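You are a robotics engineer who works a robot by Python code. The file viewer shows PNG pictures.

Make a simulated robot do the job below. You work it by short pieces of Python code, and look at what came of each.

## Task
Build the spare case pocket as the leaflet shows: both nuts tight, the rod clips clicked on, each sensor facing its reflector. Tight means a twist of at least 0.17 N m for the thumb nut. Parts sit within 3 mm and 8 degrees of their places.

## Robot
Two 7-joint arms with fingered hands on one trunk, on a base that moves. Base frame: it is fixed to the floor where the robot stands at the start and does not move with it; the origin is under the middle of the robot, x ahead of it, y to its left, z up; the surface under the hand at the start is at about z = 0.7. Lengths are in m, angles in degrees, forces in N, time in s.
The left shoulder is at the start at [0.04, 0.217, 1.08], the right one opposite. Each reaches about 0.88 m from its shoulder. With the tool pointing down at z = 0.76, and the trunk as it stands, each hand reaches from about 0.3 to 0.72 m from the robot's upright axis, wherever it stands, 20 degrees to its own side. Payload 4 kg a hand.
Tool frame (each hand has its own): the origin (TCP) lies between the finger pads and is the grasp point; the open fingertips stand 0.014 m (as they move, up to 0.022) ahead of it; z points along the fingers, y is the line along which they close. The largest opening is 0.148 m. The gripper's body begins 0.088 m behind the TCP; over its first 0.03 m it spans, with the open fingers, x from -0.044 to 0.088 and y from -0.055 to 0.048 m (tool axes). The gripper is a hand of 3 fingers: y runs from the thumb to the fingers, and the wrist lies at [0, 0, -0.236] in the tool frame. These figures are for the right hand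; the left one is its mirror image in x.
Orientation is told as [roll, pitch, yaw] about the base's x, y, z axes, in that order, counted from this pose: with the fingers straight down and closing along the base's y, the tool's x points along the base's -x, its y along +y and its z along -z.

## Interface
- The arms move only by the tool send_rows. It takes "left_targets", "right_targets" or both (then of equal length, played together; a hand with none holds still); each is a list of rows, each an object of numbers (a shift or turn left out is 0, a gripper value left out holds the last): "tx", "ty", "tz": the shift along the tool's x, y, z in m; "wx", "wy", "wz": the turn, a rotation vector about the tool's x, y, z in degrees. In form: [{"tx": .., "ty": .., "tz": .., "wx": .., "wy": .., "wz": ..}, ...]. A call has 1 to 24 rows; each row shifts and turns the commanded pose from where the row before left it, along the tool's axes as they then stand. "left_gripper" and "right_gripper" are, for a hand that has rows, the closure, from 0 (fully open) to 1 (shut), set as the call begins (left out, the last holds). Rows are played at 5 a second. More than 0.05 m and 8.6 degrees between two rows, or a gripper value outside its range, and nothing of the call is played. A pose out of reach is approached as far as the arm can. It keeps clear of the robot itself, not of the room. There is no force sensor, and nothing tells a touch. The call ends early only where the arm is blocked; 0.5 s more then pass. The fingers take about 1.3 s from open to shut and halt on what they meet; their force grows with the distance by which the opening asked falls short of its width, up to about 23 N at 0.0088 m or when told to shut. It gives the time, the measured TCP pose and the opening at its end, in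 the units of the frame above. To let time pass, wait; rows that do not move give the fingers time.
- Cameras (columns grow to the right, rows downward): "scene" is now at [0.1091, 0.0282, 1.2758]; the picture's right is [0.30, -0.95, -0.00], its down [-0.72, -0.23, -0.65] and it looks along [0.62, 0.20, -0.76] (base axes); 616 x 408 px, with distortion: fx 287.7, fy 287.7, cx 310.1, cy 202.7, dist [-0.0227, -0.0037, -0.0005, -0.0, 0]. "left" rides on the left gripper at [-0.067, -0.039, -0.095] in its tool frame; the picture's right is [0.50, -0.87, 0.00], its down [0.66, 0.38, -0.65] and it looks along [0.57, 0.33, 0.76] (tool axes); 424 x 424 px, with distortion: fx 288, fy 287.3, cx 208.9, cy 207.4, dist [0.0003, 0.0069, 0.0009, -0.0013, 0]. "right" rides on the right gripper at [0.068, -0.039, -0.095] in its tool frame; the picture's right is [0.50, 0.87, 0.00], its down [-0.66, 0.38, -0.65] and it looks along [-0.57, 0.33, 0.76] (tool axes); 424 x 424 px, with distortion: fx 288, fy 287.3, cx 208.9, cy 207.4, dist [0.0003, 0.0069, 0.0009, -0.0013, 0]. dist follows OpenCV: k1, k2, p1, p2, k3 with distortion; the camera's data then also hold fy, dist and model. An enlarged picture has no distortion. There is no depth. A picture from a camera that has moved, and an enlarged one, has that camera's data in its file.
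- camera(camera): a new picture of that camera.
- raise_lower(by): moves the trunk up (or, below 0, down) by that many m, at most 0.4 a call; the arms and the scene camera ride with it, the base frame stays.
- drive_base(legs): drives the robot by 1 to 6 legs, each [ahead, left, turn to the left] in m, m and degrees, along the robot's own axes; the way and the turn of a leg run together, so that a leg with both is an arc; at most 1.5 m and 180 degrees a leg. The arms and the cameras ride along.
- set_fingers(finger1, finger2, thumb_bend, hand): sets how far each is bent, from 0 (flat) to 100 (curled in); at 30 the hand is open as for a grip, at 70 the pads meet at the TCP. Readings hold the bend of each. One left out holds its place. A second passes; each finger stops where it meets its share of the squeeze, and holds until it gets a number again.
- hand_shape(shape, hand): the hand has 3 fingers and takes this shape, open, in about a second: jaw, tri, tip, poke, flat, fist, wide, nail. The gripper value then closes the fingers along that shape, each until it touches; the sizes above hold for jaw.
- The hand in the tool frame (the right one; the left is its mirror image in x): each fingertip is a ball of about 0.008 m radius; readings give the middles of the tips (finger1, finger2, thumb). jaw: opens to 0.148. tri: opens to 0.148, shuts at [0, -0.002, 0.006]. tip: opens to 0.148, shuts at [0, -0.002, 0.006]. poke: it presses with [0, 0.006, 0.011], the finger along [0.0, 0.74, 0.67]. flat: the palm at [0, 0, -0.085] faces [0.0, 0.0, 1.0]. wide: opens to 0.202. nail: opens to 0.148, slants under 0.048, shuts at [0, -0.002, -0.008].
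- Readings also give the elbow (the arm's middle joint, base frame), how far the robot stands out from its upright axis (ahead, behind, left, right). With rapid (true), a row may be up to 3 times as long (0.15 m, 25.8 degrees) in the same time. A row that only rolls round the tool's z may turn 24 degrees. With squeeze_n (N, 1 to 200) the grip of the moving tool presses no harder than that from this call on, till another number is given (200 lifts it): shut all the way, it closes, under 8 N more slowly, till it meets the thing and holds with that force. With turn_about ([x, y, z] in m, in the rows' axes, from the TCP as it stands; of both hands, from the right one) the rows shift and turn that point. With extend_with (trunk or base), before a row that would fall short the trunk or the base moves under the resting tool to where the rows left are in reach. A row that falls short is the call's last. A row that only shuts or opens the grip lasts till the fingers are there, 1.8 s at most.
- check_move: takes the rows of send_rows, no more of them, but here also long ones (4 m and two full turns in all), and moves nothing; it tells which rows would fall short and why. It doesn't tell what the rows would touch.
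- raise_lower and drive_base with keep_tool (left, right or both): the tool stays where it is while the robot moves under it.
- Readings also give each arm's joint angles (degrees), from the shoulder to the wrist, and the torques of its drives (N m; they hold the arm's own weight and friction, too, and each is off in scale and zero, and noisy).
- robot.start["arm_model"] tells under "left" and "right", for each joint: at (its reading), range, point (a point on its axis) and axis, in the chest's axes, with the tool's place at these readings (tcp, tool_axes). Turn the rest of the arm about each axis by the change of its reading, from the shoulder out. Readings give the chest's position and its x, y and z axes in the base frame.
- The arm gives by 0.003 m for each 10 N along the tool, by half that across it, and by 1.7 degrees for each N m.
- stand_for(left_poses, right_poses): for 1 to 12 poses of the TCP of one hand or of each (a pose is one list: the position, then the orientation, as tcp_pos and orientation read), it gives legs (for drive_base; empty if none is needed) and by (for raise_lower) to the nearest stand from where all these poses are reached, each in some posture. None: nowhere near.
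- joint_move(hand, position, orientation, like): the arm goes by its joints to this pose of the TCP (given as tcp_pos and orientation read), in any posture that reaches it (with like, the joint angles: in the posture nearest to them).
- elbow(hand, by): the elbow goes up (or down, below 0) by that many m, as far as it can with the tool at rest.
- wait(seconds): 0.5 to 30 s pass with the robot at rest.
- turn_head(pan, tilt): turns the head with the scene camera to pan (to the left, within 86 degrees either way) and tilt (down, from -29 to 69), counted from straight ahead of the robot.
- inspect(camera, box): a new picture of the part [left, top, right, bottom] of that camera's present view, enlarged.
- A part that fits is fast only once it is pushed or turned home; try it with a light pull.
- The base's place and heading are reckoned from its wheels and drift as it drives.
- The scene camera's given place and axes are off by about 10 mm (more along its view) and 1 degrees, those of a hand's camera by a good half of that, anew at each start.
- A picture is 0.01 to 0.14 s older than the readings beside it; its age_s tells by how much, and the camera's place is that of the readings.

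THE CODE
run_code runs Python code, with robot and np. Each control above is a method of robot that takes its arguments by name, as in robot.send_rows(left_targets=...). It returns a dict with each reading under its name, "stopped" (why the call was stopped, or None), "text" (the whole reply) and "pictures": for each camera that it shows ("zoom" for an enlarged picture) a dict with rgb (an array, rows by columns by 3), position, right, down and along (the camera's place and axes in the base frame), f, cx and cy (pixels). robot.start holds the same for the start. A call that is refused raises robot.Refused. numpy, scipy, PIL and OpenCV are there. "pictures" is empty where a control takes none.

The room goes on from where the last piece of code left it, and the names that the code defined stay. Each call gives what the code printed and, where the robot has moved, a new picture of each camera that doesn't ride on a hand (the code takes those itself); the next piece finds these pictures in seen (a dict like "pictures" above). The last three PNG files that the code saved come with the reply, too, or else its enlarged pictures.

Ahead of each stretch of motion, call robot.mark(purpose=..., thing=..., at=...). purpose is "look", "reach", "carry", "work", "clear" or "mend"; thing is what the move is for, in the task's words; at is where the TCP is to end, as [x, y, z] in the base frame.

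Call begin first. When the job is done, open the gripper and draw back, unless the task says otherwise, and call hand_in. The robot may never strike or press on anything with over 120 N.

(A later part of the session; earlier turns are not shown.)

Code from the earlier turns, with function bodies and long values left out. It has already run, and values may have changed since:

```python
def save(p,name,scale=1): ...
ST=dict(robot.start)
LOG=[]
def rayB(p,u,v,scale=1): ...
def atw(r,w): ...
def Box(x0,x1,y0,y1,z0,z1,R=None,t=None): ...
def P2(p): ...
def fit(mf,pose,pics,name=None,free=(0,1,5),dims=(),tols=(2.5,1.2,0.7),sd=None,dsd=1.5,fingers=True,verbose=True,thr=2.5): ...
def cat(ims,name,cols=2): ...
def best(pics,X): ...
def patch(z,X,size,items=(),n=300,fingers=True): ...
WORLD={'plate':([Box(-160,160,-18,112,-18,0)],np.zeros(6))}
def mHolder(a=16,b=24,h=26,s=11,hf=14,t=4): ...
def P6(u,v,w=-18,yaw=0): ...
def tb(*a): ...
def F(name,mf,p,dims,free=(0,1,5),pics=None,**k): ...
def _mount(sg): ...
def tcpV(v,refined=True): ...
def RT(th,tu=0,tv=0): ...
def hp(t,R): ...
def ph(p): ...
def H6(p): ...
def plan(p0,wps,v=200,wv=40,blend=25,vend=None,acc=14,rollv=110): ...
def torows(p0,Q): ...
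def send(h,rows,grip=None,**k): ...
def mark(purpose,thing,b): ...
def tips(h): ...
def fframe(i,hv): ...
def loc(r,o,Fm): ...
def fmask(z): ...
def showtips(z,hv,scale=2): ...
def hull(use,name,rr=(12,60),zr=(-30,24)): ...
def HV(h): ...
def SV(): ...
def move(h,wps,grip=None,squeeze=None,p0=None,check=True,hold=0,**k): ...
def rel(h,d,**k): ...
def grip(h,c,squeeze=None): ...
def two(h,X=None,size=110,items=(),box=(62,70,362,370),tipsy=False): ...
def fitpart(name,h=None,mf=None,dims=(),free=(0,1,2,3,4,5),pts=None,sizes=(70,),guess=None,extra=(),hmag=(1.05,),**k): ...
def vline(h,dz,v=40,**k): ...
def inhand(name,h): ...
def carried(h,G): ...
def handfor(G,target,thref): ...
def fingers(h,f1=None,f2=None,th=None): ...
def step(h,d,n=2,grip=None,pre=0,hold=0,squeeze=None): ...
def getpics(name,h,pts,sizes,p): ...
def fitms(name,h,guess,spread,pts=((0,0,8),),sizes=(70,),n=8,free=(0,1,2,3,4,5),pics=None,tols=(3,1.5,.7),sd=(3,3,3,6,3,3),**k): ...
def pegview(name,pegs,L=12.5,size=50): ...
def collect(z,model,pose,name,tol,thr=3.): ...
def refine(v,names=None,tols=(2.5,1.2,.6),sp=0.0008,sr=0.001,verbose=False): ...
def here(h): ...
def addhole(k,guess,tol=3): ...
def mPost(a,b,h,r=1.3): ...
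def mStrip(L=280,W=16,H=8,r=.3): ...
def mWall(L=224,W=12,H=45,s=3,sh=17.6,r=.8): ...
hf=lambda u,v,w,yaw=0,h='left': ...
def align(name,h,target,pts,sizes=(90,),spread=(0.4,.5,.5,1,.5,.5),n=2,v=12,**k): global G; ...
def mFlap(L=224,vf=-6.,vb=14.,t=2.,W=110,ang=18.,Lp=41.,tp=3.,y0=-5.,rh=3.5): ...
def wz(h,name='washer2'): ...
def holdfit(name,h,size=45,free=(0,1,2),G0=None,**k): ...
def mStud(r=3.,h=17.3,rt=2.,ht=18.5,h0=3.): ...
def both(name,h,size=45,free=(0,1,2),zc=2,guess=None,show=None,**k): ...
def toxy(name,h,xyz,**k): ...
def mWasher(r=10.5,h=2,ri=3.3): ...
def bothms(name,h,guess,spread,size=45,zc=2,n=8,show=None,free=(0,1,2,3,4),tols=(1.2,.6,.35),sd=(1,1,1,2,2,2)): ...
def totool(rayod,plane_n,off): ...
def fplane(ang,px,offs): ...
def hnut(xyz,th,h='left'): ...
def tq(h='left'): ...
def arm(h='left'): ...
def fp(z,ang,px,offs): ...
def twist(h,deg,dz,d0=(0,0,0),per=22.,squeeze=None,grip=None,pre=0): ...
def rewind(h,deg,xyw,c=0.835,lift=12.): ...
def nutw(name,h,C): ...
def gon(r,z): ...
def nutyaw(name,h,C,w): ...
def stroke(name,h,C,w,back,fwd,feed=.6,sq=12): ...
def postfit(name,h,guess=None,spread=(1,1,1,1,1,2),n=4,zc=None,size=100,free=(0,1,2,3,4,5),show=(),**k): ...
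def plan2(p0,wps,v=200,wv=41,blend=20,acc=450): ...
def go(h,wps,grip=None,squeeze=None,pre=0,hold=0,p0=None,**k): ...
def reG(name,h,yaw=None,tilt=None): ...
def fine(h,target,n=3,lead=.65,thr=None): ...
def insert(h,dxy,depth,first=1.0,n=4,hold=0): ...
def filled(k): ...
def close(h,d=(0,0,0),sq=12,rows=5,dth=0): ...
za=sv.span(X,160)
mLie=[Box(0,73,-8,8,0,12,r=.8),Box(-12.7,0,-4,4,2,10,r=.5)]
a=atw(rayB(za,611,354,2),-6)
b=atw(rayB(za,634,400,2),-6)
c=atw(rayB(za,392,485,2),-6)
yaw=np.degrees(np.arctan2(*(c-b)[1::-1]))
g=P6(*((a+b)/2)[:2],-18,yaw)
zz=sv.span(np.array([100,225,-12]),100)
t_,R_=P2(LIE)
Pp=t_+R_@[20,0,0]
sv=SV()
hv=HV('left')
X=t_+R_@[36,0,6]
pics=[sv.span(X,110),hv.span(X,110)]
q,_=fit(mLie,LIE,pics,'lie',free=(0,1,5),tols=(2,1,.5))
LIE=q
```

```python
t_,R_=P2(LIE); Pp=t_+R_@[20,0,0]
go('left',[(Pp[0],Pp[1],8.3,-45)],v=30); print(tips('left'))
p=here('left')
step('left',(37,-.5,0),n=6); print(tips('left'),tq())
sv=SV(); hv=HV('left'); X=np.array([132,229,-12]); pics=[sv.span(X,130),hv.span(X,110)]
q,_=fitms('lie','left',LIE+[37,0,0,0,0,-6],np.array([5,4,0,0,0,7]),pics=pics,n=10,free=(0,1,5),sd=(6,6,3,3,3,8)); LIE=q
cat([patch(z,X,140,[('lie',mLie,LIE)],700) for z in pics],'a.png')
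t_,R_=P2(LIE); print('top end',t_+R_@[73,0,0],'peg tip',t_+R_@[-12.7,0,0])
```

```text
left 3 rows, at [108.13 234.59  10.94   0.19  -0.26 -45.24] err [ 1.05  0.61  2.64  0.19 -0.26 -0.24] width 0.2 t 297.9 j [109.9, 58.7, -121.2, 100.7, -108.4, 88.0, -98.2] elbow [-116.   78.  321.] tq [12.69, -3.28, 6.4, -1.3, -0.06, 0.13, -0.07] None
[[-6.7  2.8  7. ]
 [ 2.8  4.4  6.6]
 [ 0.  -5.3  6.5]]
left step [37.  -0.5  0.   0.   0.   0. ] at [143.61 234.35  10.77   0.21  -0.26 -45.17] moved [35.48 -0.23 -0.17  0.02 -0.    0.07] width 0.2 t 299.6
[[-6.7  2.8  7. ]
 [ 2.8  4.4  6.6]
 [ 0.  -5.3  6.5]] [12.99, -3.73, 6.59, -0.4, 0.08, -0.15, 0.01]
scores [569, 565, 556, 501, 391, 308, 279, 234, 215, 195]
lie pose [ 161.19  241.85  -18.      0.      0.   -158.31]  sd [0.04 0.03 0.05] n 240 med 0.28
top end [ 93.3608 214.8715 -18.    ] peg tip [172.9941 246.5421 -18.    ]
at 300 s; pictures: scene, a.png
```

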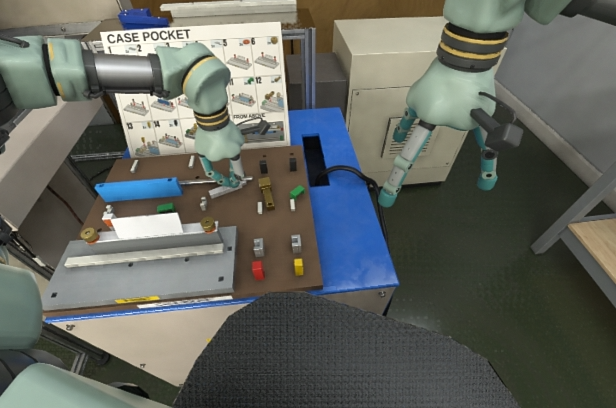

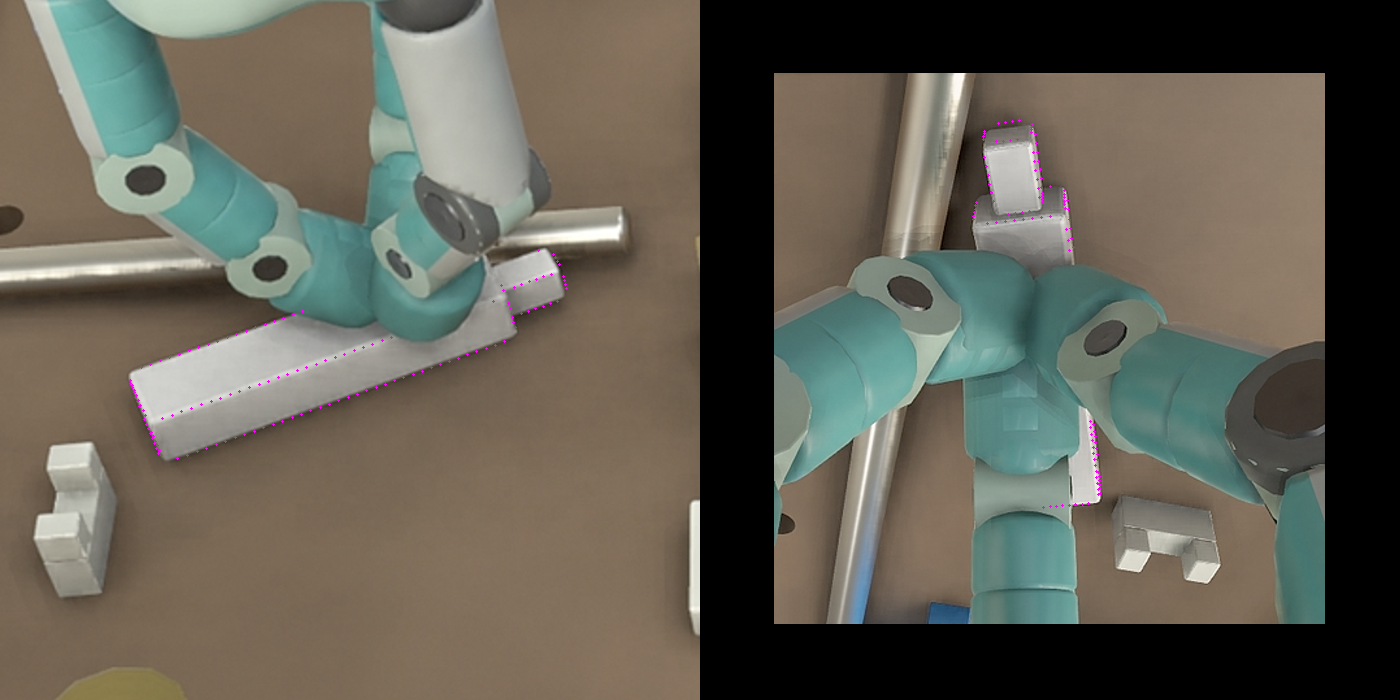

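```python
step('left',(1,-.3,0,-10),n=3)
sv=SV(); hv=HV('left'); pics=[sv.span(X,130),hv.span(X,110)]
mLie=[Box(0,73,-8,8,0,12,r=.8),Box(-12,0,-4,4,2,10,r=.5)]; WORLD['lie']=(mLie,LIE)
q,_=fitms('lie','left',LIE+[1,-2,0,0,0,-6],np.array([2,3,0,0,0,5]),pics=pics,n=10,free=(0,1,5),sd=(6,6,3,3,3,8)); LIE=q
cat([patch(z,X,140,[('lie',mLie,LIE)],700) for z in pics],'a.png')
t_,R_=P2(LIE); print('top end',t_+R_@[73,0,0],'peg tip',t_+R_@[-12.7,0,0])
print([b for b in WORLD['plate'][0] if b['k']=='b'][:1],WORLD['plate'][1])
```

```text
left step [  1.   -0.3   0.    0.    0.  -10. ] at [144.98 233.69  10.33   0.35  -0.01 -54.81] moved [ 1.37 -0.66 -0.44  0.14  0.25 -9.64] width 0.2 t 300.6
scores [641, 640, 639, 600, 500, 409, 348, 339, 320, 318]
lie pose [ 161.16  241.71  -18.      0.      0.   -158.28]  sd [0.03 0.03 0.05] n 228 med 0.16
top end [ 93.3376 214.702  -18.    ] peg tip [172.9546 246.4135 -18.    ]
[{'k': 'b', 'lo': array([-160.,  -18.,  -18.]), 'hi': array([160., 112.,   0.]), 'R': array([[1., 0., 0.],
       [0., 1., 0.],
       [0., 0., 1.]]), 't': array([0., 0., 0.])}] [0. 0. 0. 0. 0. 0.]
at 301 s; pictures: scene, a.png
```

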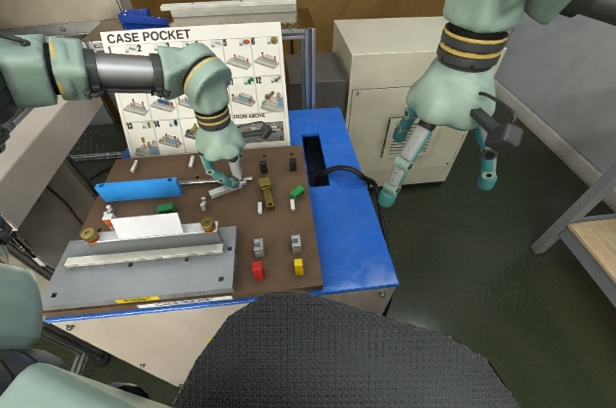

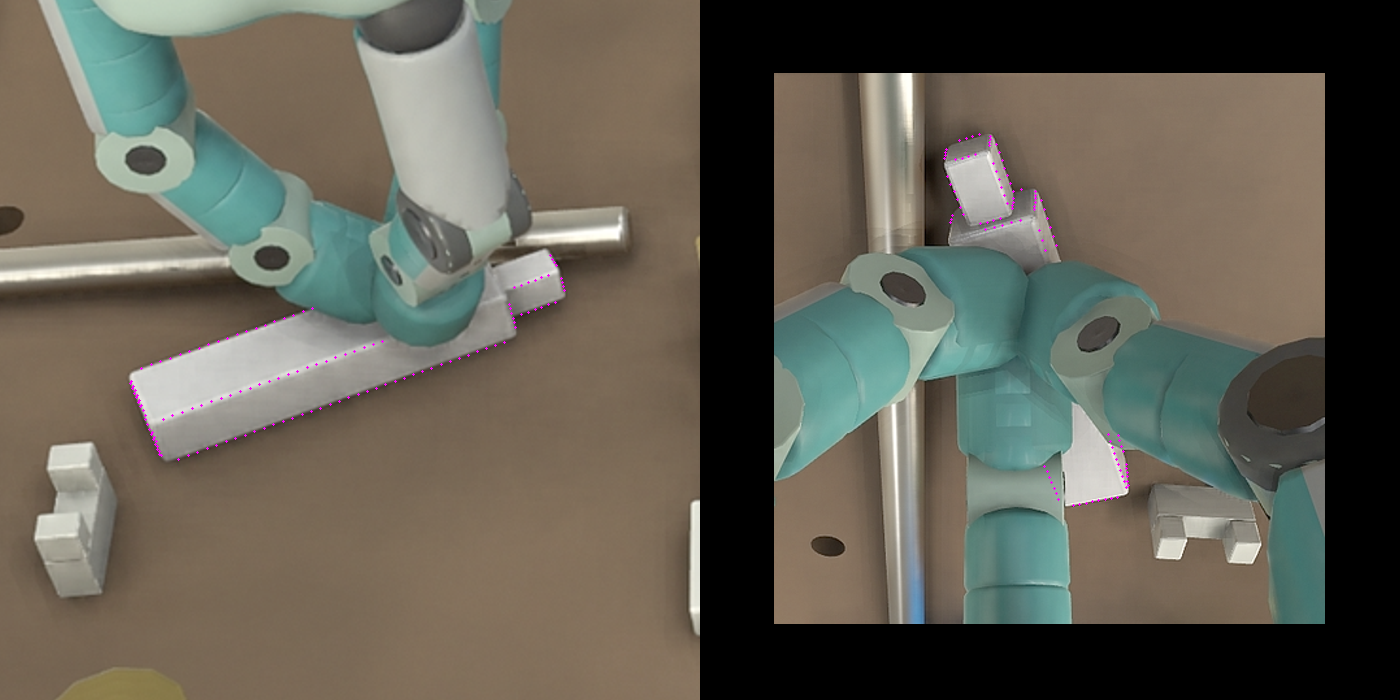

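```python
step('left',(10,-.4,0),n=2)
X=np.array([142,229,-12]); sv=SV(); hv=HV('left'); pics=[sv.span(X,130),hv.span(X,110)]
q,_=fitms('lie','left',LIE+[9,0,0,0,0,0],np.array([3,1,0,0,0,2]),pics=pics,n=6,free=(0,1,5),sd=(6,6,3,3,3,8)); LIE=q
t_,R_=P2(LIE); print('top end',t_+R_@[73,0,0],'peg tip',t_+R_@[-12,0,0])
Cc=t_+R_@[73-2.2,0,0]; thg=(LIE[5]+120+180)%360-180; print(Cc,thg)
p=here('left')
Q=plan2(p,[p+[0,0,12,0,0,0]],v=50); send('left',torows(p,Q))
go('left',[(Cc[0],Cc[1],26,thg),(Cc[0],Cc[1],14,thg)],grip=0.815,v=[80,40],blend=8)
print(tips('left')); sv=SV(); hv=HV('left'); X=t_+R_@[60,0,6]; pics=[sv.span(X,90),hv.span(X,80)]
q,_=fit(mLie,LIE,pics,'lie',free=(0,1,5),tols=(2,1,.5)); LIE=q; WORLD['lie']=(mLie,q)
cat([patch(z,X,90,[('lie',mLie,LIE)],700) for z in pics],'a.png')
```

```text
left step [10.  -0.4  0.   0.   0.   0. ] at [154.25 233.34  10.19   0.2   -0.12 -54.9 ] moved [ 9.27 -0.35 -0.14 -0.16 -0.11 -0.09] width 0.2 t 301.4
scores [606, 606, 419, 415, 409, 393]
lie pose [ 167.04  241.32  -18.      0.      0.   -157.57]  sd [0.04 0.03 0.05] n 221 med 0.19
top end [ 99.5586 213.464  -18.    ] peg tip [178.1291 245.8934 -18.    ]
[101.5922 214.3033 -18.    ] -37.57194248428141
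left 6 rows, at [101.72 214.36  15.44  -0.05  -0.14 -37.69] err [ 0.13  0.05  1.44 -0.05 -0.14 -0.12] width 26.9 t 303.8 j [110.6, 61.2, -120.3, 105.5, -110.4, 90.2, -88.8] elbow [-133.   72.  320.] tq [12.9, -5.3, 7.65, -0.82, -0.04, -0.02, 0.03] None
[[-18.7  11.1   6.2]
 [ 17.7  11.1   6.1]
 [  0.6 -22.1   6.1]]
lie pose [ 166.94  241.    -18.      0.      0.   -157.44]  sd [0.05 0.06 0.08] n 203 med 0.12
at 304 s; pictures: scene, a.png
```

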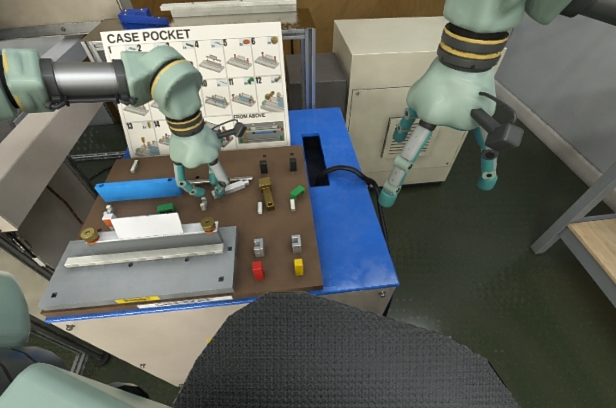

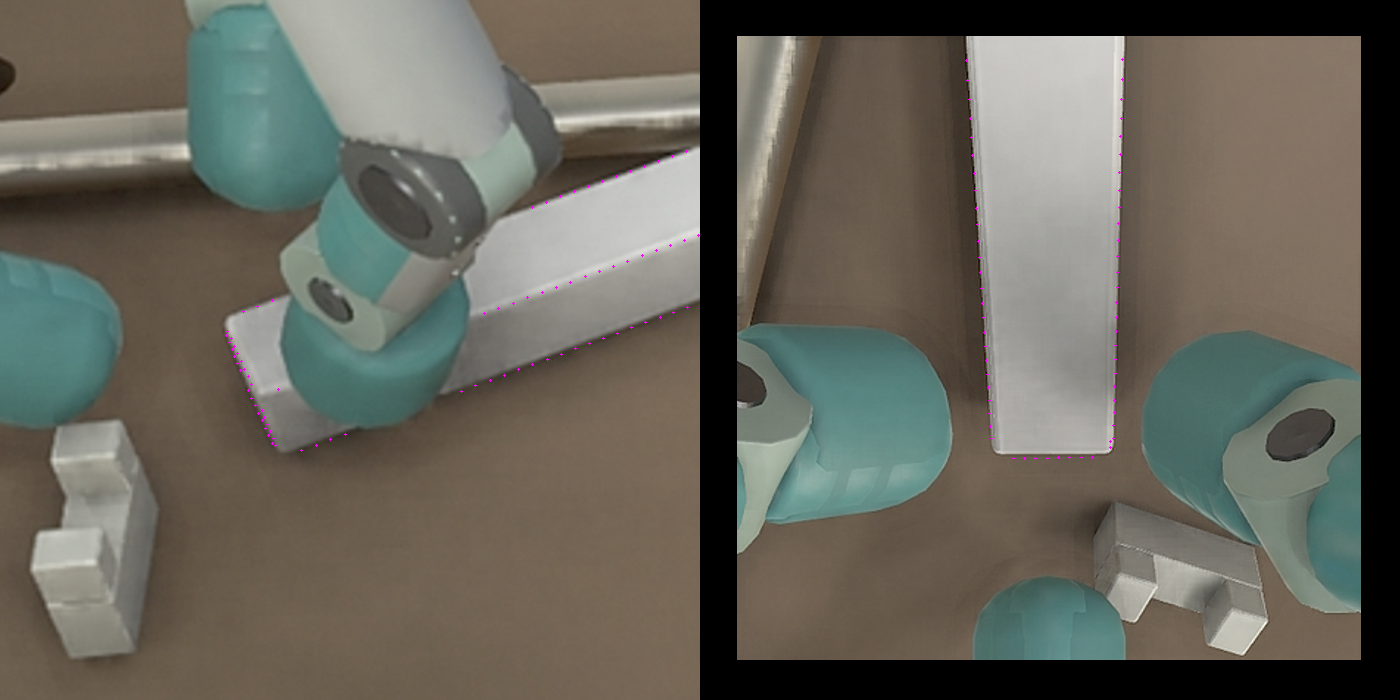

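```python
step('left',(0,0,7),n=1)
print(ST['left_bend'])
fingers('left',f2=44)
print(np.hypot(*tips('left')[:,:2].T))
sv=SV(); hv=HV('left'); X=np.array([80,205,0]); cat([patch(sv.span(X,130),X,130,[('lie',mLie,LIE)],800)],'a.png',1); save(hv.full,'b.png',2)
```

```text
left step [0. 0. 7. 0. 0. 0.] at [102.04 214.29  21.64  -0.13  -0.17 -37.76] moved [ 0.32 -0.06  6.21 -0.08 -0.03 -0.07] width 26.9 t 304.4
[63.0, 63.0, 63.0]
left fingers at [102.02 214.92  21.92  -0.06  -0.11 -37.73] tips [[-18.7, 11.1, 6.2], [38.3, 21.7, 7.9], [0.6, -22.1, 6.1]] [63.0, 50.0, 63.0] t 305.8
[21.7463 44.0202 22.1081]
at 306 s; pictures: scene, a.png, b.png
```

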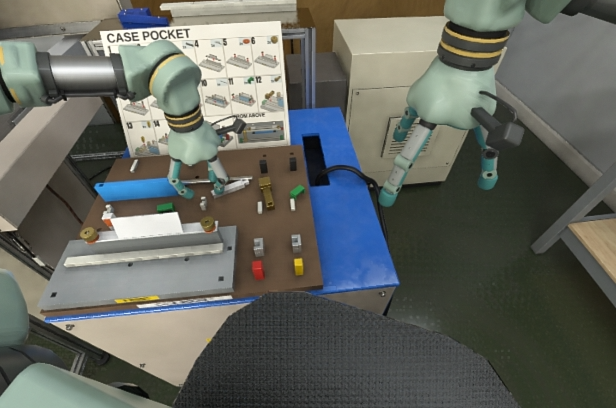

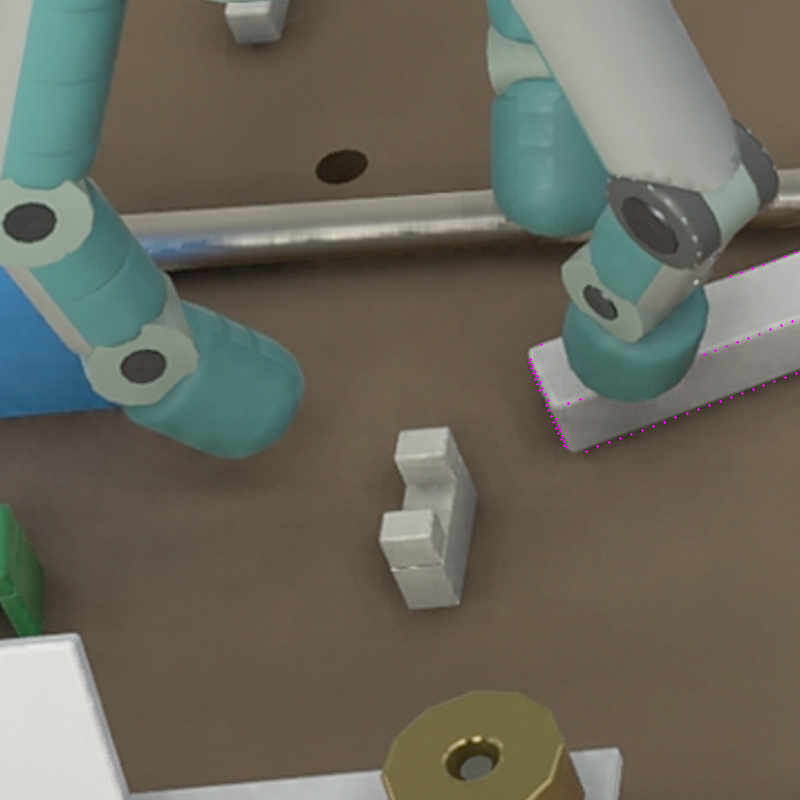

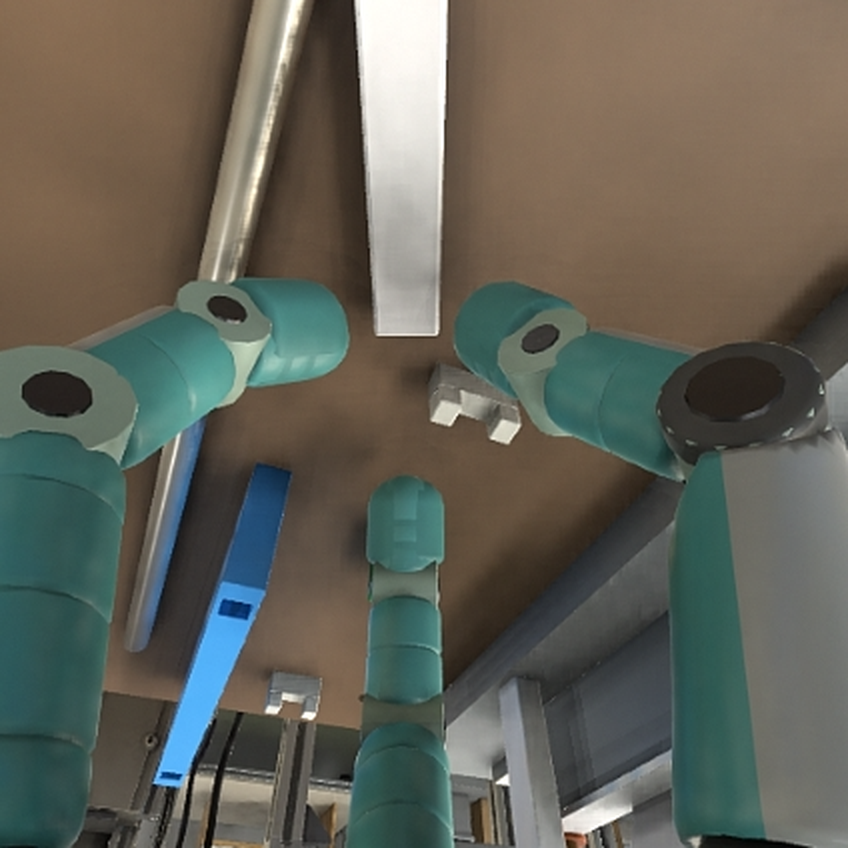

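```python
t_,R_=P2(LIE); Cc=t_+R_@[73-2.0,0,0]; thg=(LIE[5]+120+180)%360-180
go('left',[(Cc[0],Cc[1],-1.8,thg)],v=35,squeeze=6); print(tips('left'),ST['left_bend'],ST['left_shape'])
fingers('left',f1=68,th=68)
sv=SV(); hv=HV('left'); X=t_+R_@[60,0,6]; pics=[sv.span(X,90),hv.span(X,80)]
q,_=fit(mLie,LIE,pics,'lie',free=(0,1,2,3,4,5),tols=(2,1,.5))
cat([patch(z,X,80,[('lie',mLie,q)],700) for z in pics],'a.png')
```

```text
left 4 rows, at [101.36 213.48  -1.37  -0.19   0.38 -37.16] err [-0.01 -0.29  0.43 -0.19  0.38  0.28] width 22.3 t 307.0 j [109.9, 60.5, -122.5, 105.4, -110.1, 87.3, -86.7] elbow [-126.   72.  316.] tq [13.25, -3.75, 7.27, -1.16, -0.05, -0.05, -0.03] None
[[-18.7  11.1   6.2]
 [ 48.5  27.5   5.9]
 [  0.6 -22.1   6.1]] [63.0, 44.0, 62.0] fingers
left fingers at [101.9  213.57  -0.17  -0.13   0.28 -37.19] tips [[-15.7, 10.1, 6.7], [48.5, 27.5, 5.9], [0.4, -14.9, 7.0]] [64.0, 44.0, 68.0] t 308.3
lie pose [ 166.08  240.83  -17.83    1.32   -0.42 -158.78]  sd [0.07 0.14 0.12 0.48 0.25 0.16] n 166 med 0.11
at 308 s; pictures: scene, a.png
```

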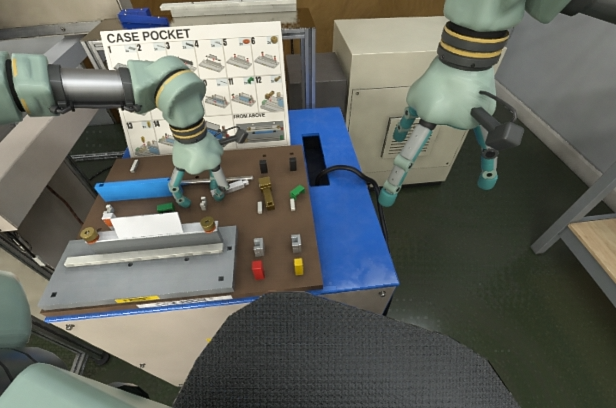

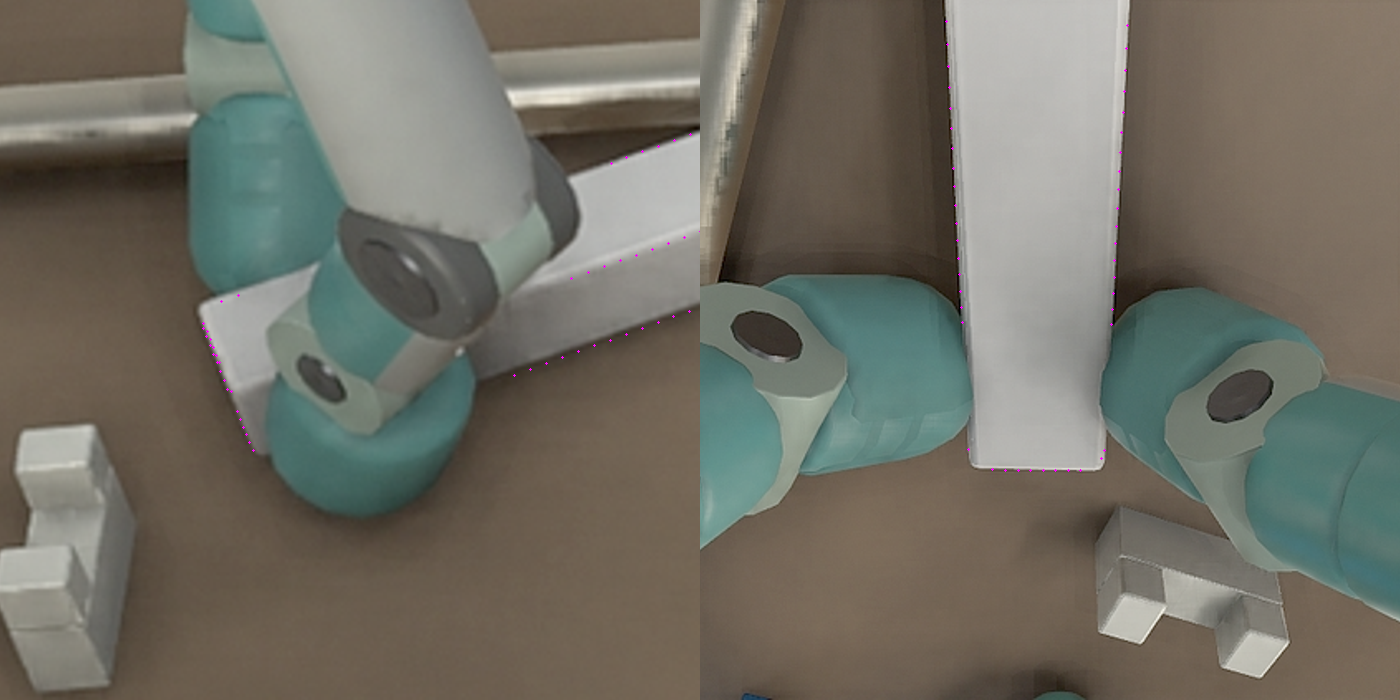

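```python
def lat():
    t=tips('left'); e=np.array([-.5,.866]); a=np.array([.866,.5]); return np.round([t[0,:2]@e,t[2,:2]@e,t[0,:2]@e-t[2,:2]@e,t[0,:2]@a,t[2,:2]@a,t[0,2],t[2,2]],1)
fingers('left',f1=68.5,th=70); print(lat())
step('left',(0,0,11),n=3); print(lat(),ST['left_bend'])
sv=SV(); hv=HV('left'); X=t_+R_@[40,0,10]; pics=[sv.span(X,120),hv.span(X,110)]
q2,_=fitms('lie','left',q+[0,0,4,0,0,0],np.array([1,1,5,3,5,2]),pics=pics,n=14,sd=(3,3,6,6,8,3))
cat([patch(z,X,120,[('lie',mLie,q2)],700) for z in pics],'a.png'); tt,RR=P2(q2); print(RR, tt+RR@[73,0,6],tt+RR@[-12,0,6])
```

```text
left fingers at [101.83 213.64   0.85  -0.02   0.23 -37.16] tips [[-16.1, 10.3, 7.7], [48.5, 27.5, 5.9], [0.3, -13.3, 8.4]] [63.0, 44.0, 69.0] t 309.2
[ 17.  -11.7  28.6  -8.8  -6.4   7.7   8.4]
left step [ 0.  0. 11.  0.  0.  0.] at [100.99 214.16   8.23  -0.13   0.42 -37.22] moved [-0.83  0.53  7.38 -0.12  0.19 -0.06] width 13.4 t 310.4
[ 21.3  -5.3  26.6 -12.5  -2.2  10.3   5. ] [60.0, 44.0, 70.0]
scores [142, 137, 136, 127, 125, 125, 124, 119, 119, 118, 115, 108, 102, 100]
lie pose [ 164.23  240.26  -13.21    6.3    -2.32 -159.98]  sd [0.1  0.18 0.2  0.71 0.37 0.23] n 85 med 0.26
[[-0.938   0.3442 -0.0404]
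 [-0.3383 -0.9346 -0.1098]
 [-0.0756 -0.0893  0.9931]] [ 95.5138 214.9073 -12.771 ] [175.2447 243.66    -6.3473]
at 310 s; pictures: scene, a.png
```

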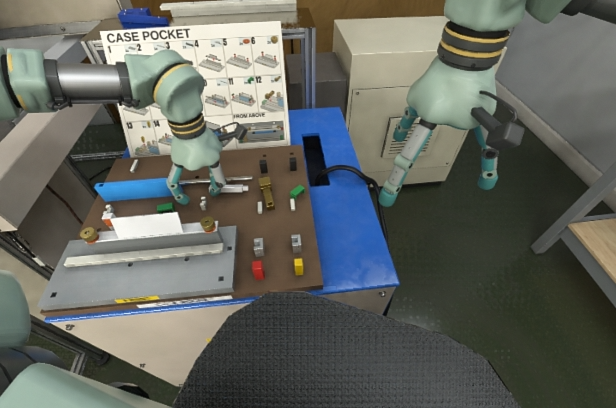

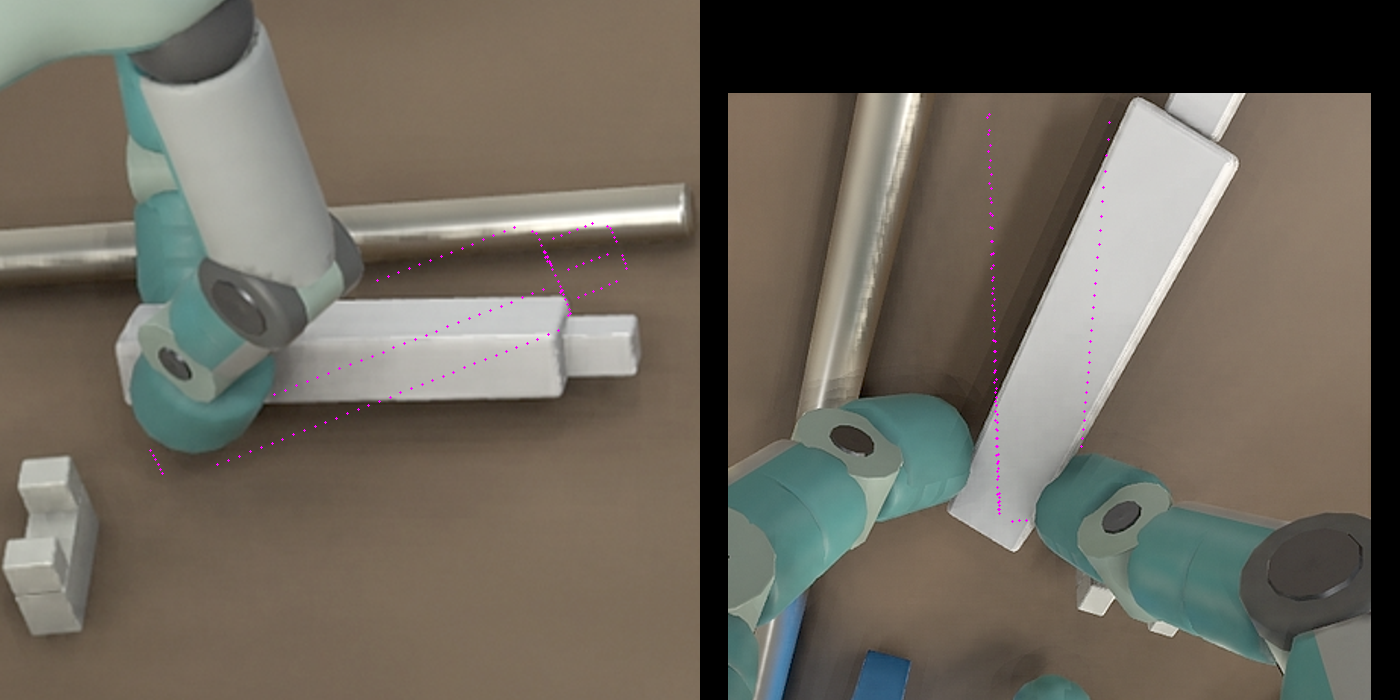

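```python
X=np.array([130,217,-5]); pics=[sv.span(X,120),hv.span(X,120)]
q2,_=fitms('lie','left',[166,215,-12,0,0,177],np.array([3,4,5,10,6,4]),pics=pics,n=40,sd=(4,4,6,15,10,6))
cat([patch(z,X,120,[('lie',mLie,q2)],700) for z in pics],'a.png'); tt,RR=P2(q2); print(RR, tt+RR@[73,0,6],tt+RR@[-12,0,6])
th_,Rh_=tcpV(hv); print('tips in post frame',np.round((tips('left')@Rh_.T+th_-tt)@RR,1))
```

```text
scores [661, 655, 648, 587, 569, 548, 545, 510, 431, 431, 400, 398, 376, 363, 359, 351, 342, 341, 333, 325, 322, 310, 307, 285, 273, 266, 254, 243, 236, 231, 224, 222, 219, 219, 210, 202, 196, 177, 166, 160]
lie pose [167.19 217.92 -11.39 -15.7    2.74 176.7 ]  sd [0.03 0.06 0.07 0.35 0.11 0.09] n 257 med 0.21
[[-0.9976 -0.051   0.0472]
 [ 0.0619 -0.9607  0.2705]
 [ 0.0316  0.2727  0.9616]] [ 94.6504 224.0619  -3.3137] [179.4447 218.7971  -5.9976]
tips in post frame [[ 64.4 -14.2  11.5]
 [116.   34.6   1.1]
 [ 61.9  14.6   9. ]]
at 310 s; pictures: a.png
```

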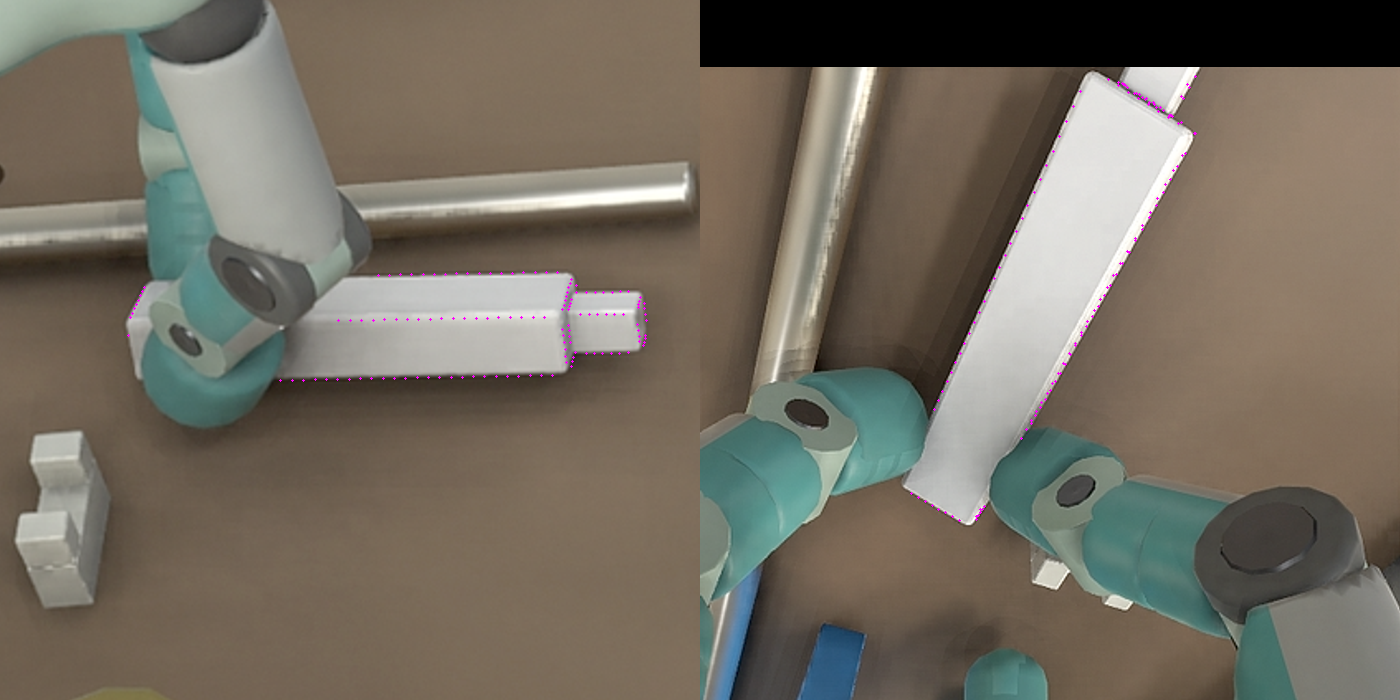

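```python
from scipy.spatial.transform import Rotation as Rot
tst=np.array([10,20,30,25,-16,-40.]); print(hp(*ph(tst)))
LIE=q2; WORLD['lie']=(mLie,q2); G=inhand('lie','left'); print(G)
PIN=np.array([63,0,8.]); TIP=np.array([-12,0,10.])
def Rlie(psi,dd=180.):
    a=np.radians(dd); s=np.radians(psi); d=np.array([np.cos(a),np.sin(a),0]); x=np.cos(s)*d+np.sin(s)*np.array([0,0,1.]); y=np.array([-d[1],d[0],0]); return np.array([x,y,np.cross(x,y)]).T
def handM(G,t,R,thref):
    Rh=R@G[1].T; p=np.array(hp(t-Rh@G[0],Rh)); p[5]+=360*np.round((thref-p[5])/360); return p
print('check',handM(G,*P2(LIE),-37),here('left'))
R30=Rlie(30); T0=np.array([76,178.5,-6.])
tg=handM(G,T0-R30@TIP,R30,-37); print(tg)
p=here('left')
wps=[p+[0,0,25,0,0,0],np.r_[70,195,62,p[3:]+(tg[3:]-p[3:])*.7],tg+[0,0,22,0,0,0],tg]
Q=plan2(p,wps,v=[40,80,80,40],wv=25,blend=[12,20,8])
for q_ in Q:
    th_,Rh_=ph(q_); tp=th_+Rh_@G[0]; Rp=Rh_@G[1]; print(np.round(q_,1),'tip',np.round(tp+Rp@[-12,0,2],1))
```

```text
[ 10.  20.  30.  25. -16. -40.]
(array([-43.1508, -50.5274,  19.1284]), array([[ 0.5543,  0.7976, -0.2379],
       [ 0.832 , -0.5393,  0.1302],
       [-0.0244, -0.2701, -0.9625]]))
check [100.9949 214.1649   8.2331  -0.1339   0.4185 -37.2208] [100.9949 214.1649   8.2331  -0.1339   0.4185 -37.2208]
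[ 10.4471 166.1659  37.3038  16.3248  27.8064 -38.0754]
[101.  214.2  15.   -0.1   0.4 -37.2] tip [179.3 217.7  -3. ]
[101.  214.1  22.8  -0.1   0.4 -37.2] tip [179.2 217.7   4.7]
[ 99.  212.9  32.2   0.6   1.7 -37.3] tip [176.8 216.6  12.4]
[ 92.8 209.1  40.8   2.9   5.5 -37.4] tip [169.2 213.5  16.1]
[ 86.1 205.   47.    5.4   9.6 -37.5] tip [160.6 210.4  17.1]
[ 79.2 200.7  53.1   7.8  13.7 -37.6] tip [151.3 207.4  18.1]
[ 70.  195.5  58.3  10.3  17.8 -37.8] tip [139.4 203.5  18.6]
[ 56.9 188.7  61.2  12.4  21.3 -37.9] tip [123.8 198.1  17.6]
[ 43.1 182.   60.8  13.6  23.3 -37.9] tip [108.4 192.2  15.1]
[ 29.3 175.3  60.2  14.8  25.2 -38. ] tip [ 93.  186.4  12.5]
[ 15.6 168.7  59.3  15.9  27.1 -38.1] tip [ 77.8 180.7   9.8]
[ 10.5 166.2  51.8  16.3  27.8 -38.1] tip [ 72.  178.5   1.6]
[ 10.4 166.2  44.1  16.3  27.8 -38.1] tip [ 72.  178.5  -6.1]
[ 10.4 166.2  37.3  16.3  27.8 -38.1] tip [ 72.  178.5 -12.9]
at 310 s; pictures: none, as the robot has not moved
```

```python
mark('mend','fallen reflector post',tg[:3])
wps[-1]=tg+[-1,0,1,0,0,0]
go('left',wps,v=[40,80,80,40],wv=25,blend=[12,20,8]); print(lat(),ST['left_bend'])
def liefit(spread=(1.5,1.5,1.5,3,3,3),n=10,guess=None):
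    """fit the long post in any attitude: the model is pre-turned into the predicted attitude"""
    global G
    th_,Rh_=tcpV(HV('left')); tp=th_+Rh_@G[0]; Rp=Rh_@G[1]
    if guess is not None: tp,Rp=guess
    c=tp+Rp@PIN; m=[Box(0,73,-8,8,0,12,R=Rp,t=-Rp@PIN,r=.8),Box(-12,0,-4,4,2,10,R=Rp,t=-Rp@PIN,r=.5)]
    WORLD['lie']=(m,np.r_[c,0,0,0]); X=tp+Rp@[30,0,6]; pics=[SV().span(X,115),HV('left').span(X,105)]
    q,_=fitms('lie','left',np.r_[c,0,0,0],np.array(spread,float),pics=pics,n=n,sd=(3,3,3,6,6,6))
    cat([patch(z,X,115,[('lie',m,q)],700) for z in pics],'a.png')
    t,R=P2(q); Rn=R@Rp; tn=t-Rn@PIN; G=(Rh_.T@(tn-th_),Rh_.T@Rn)
    print('pitch %.1f'%np.degrees(np.arcsin(Rn[2,0])),'x',np.round(Rn[:,0],3),'y',np.round(Rn[:,1],3),'tip',np.round(tn+Rn@TIP,1),'tips in post frame',np.round((tips('left')@Rh_.T+th_-tn)@Rn,1).tolist()); return tn,Rn
tn,Rn=liefit()
```

```text
left 14 rows, at [  9.88 165.27  38.51  16.17  27.76 -38.13] err [ 0.43 -0.9   0.21 -0.16 -0.04 -0.05] width 14.0 t 313.7 j [121.0, 60.7, -135.1, 130.4, -145.7, 117.2, -76.3] elbow [-136.   60.  347.] tq [11.01, -5.7, 6.2, -0.58, -0.23, 0.15, -0.01] None
[ 21.9  -5.3  27.2 -13.   -2.2   9.8   5. ] [59.0, 44.0, 71.0]
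scores [391, 386, 386, 384, 383, 373, 370, 367, 367, 352]
lie pose [  9.2  177.84  30.84  -1.05   1.11  -0.75]  sd [0.09 0.07 0.11 0.41 0.39 0.26] n 138 med 0.16
pitch 31.1 x [-0.856  0.022  0.516] y [-0.013 -1.     0.022] tip [ 74.5 176.2  -6.1] tips in post frame [[64.5, -14.4, 12.5], [115.0, 35.9, -0.0], [61.5, 14.9, 9.1]]
at 314 s; pictures: scene, a.png
```

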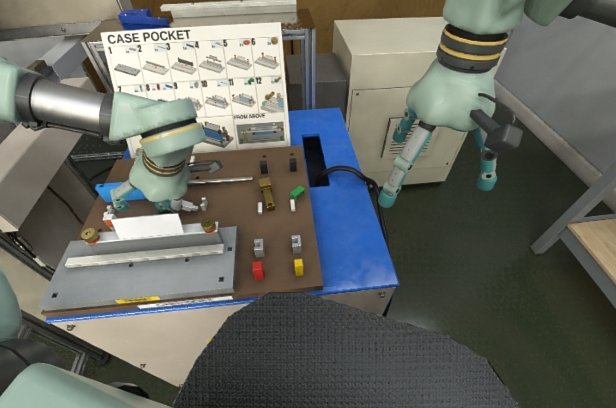

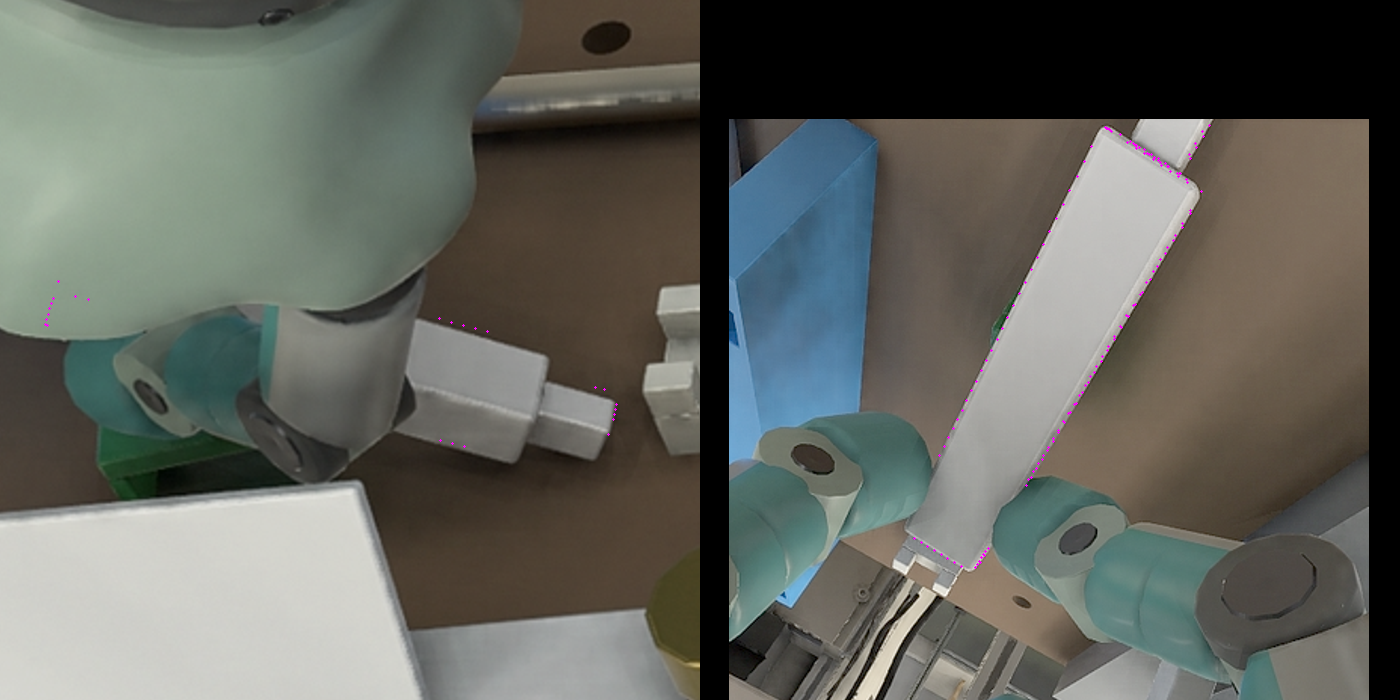

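```python
hv=HV('left'); sv=SV(); X=tn+Rn@[63,0,8]; X2=tn+Rn@TIP
z1=hv.span(X,45); z2=sv.span(X2,60); print(list(hv.obs),list(sv.obs))
cat([patch(z1,X,45,[('lie',*WORLD['lie'])],700,fingers=False),patch(z2,X2,50,[('lie',*WORLD['lie'])],700,fingers=False)],'a.png'); save(hv.full,'b.png',2)
```

```text
['rT1'] ['sFL', 'rB1', 'rB2', 'sR', 'sFR', 'rT1', 'rT3']
at 314 s; pictures: a.png, b.png
```

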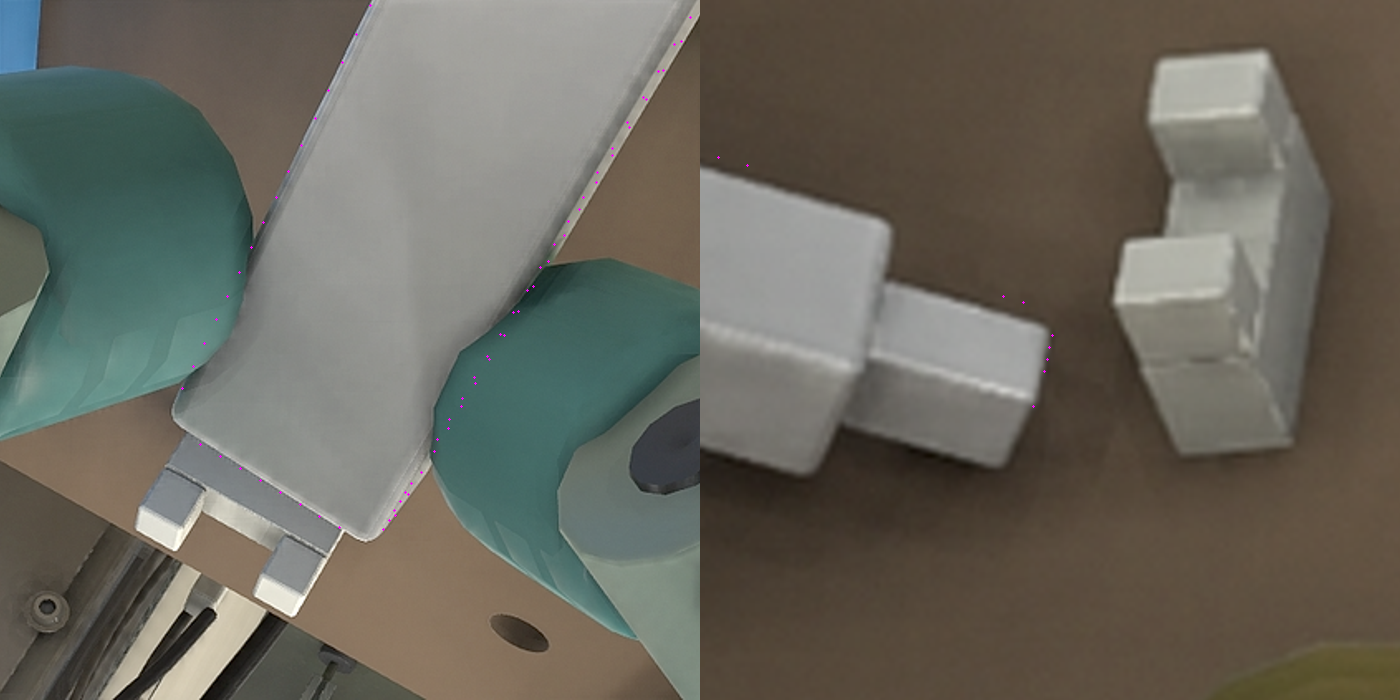

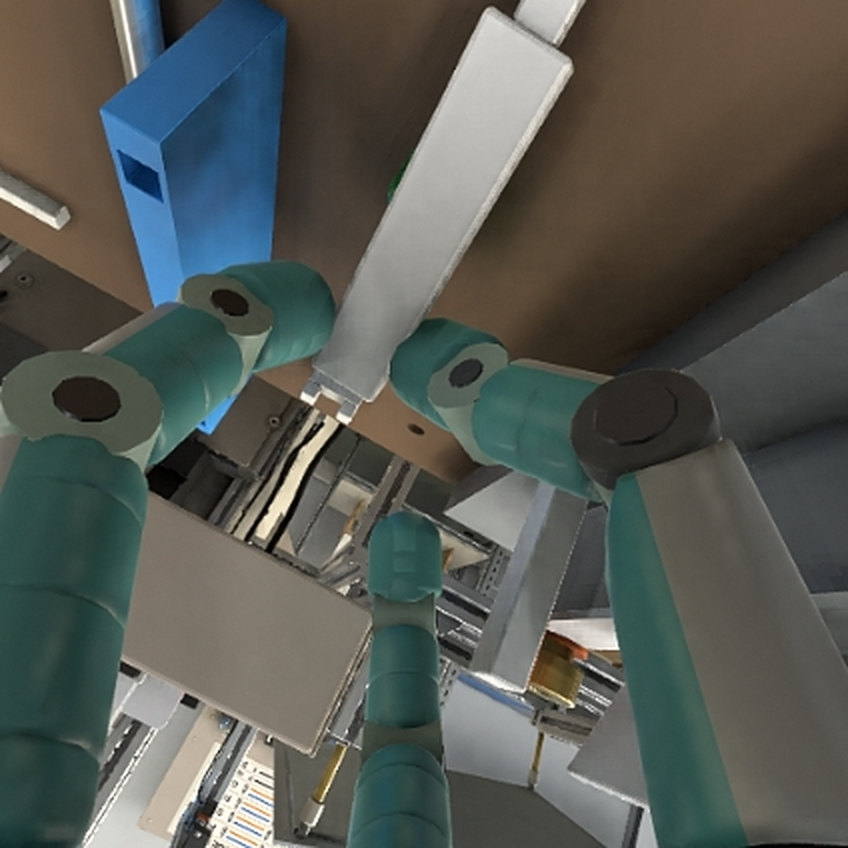

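```python
p=here('left'); P0=tn+Rn@PIN+[0,-1,0]; Tc=np.array([80.3,178.5,-7.2]); L_=75.
def arcP(psi,dw=0): s=np.radians(psi); return Tc+[0,0,dw]+L_*np.array([-np.cos(s),0,np.sin(s)])
Q=[p+np.r_[(arcP(31)-P0)*[.6,1,1],0,0,0]]+[p+np.r_[arcP(s)-P0,0,0,0] for s in (32,35,40,45,50,55,60)]
print(np.round(np.array(Q)[:,:3],1))
send('left',torows(p,np.array(Q))); print(here('left'),lat(),ST['left_bend'],tq())
R60=Rlie(60); hvq=here('left'); Pn=P0+[0,1,0]+(hvq-p)[:3]
tn,Rn=liefit(spread=(2,2,2,5,5,5),n=24,guess=(Pn-R60@PIN,R60))
```

```text
[[ 14.  166.9  39.1]
 [ 17.4 166.9  40.2]
 [ 19.5 166.9  43.5]
 [ 23.5 166.9  48.7]
 [ 27.9 166.9  53.5]
 [ 32.8 166.9  57.9]
 [ 38.  166.9  61.9]
 [ 43.5 166.9  65.4]]
[ 43.3717 166.9859  64.8809  16.155   27.8841 -38.0029] [ 20.4  -4.9  25.3 -13.9  -2.5  11.4   3.4] [59.0, 44.0, 71.0] [12.57, -5.8, 6.66, -1.0, -0.16, 0.21, -0.04]
scores [466, 461, 461, 460, 459, 458, 456, 456, 453, 452, 438, 409, 366, 349, 273, 204, 201, 195, 190, 181, 170, 164, 157, 100]
lie pose [ 42.66 179.72  58.56  -1.12   1.32   0.86]  sd [0.16 0.08 0.11 0.22 0.18 0.34] n 163 med 0.11
pitch 61.3 x [-0.48   0.01   0.877] y [ 0.015 -1.     0.019] tip [ 80.4 179.1  -6.3] tips in post frame [[62.9, -13.8, 10.1], [103.2, 34.7, -26.5], [62.1, 15.1, 10.2]]
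at 316 s; pictures: scene, a.png
```

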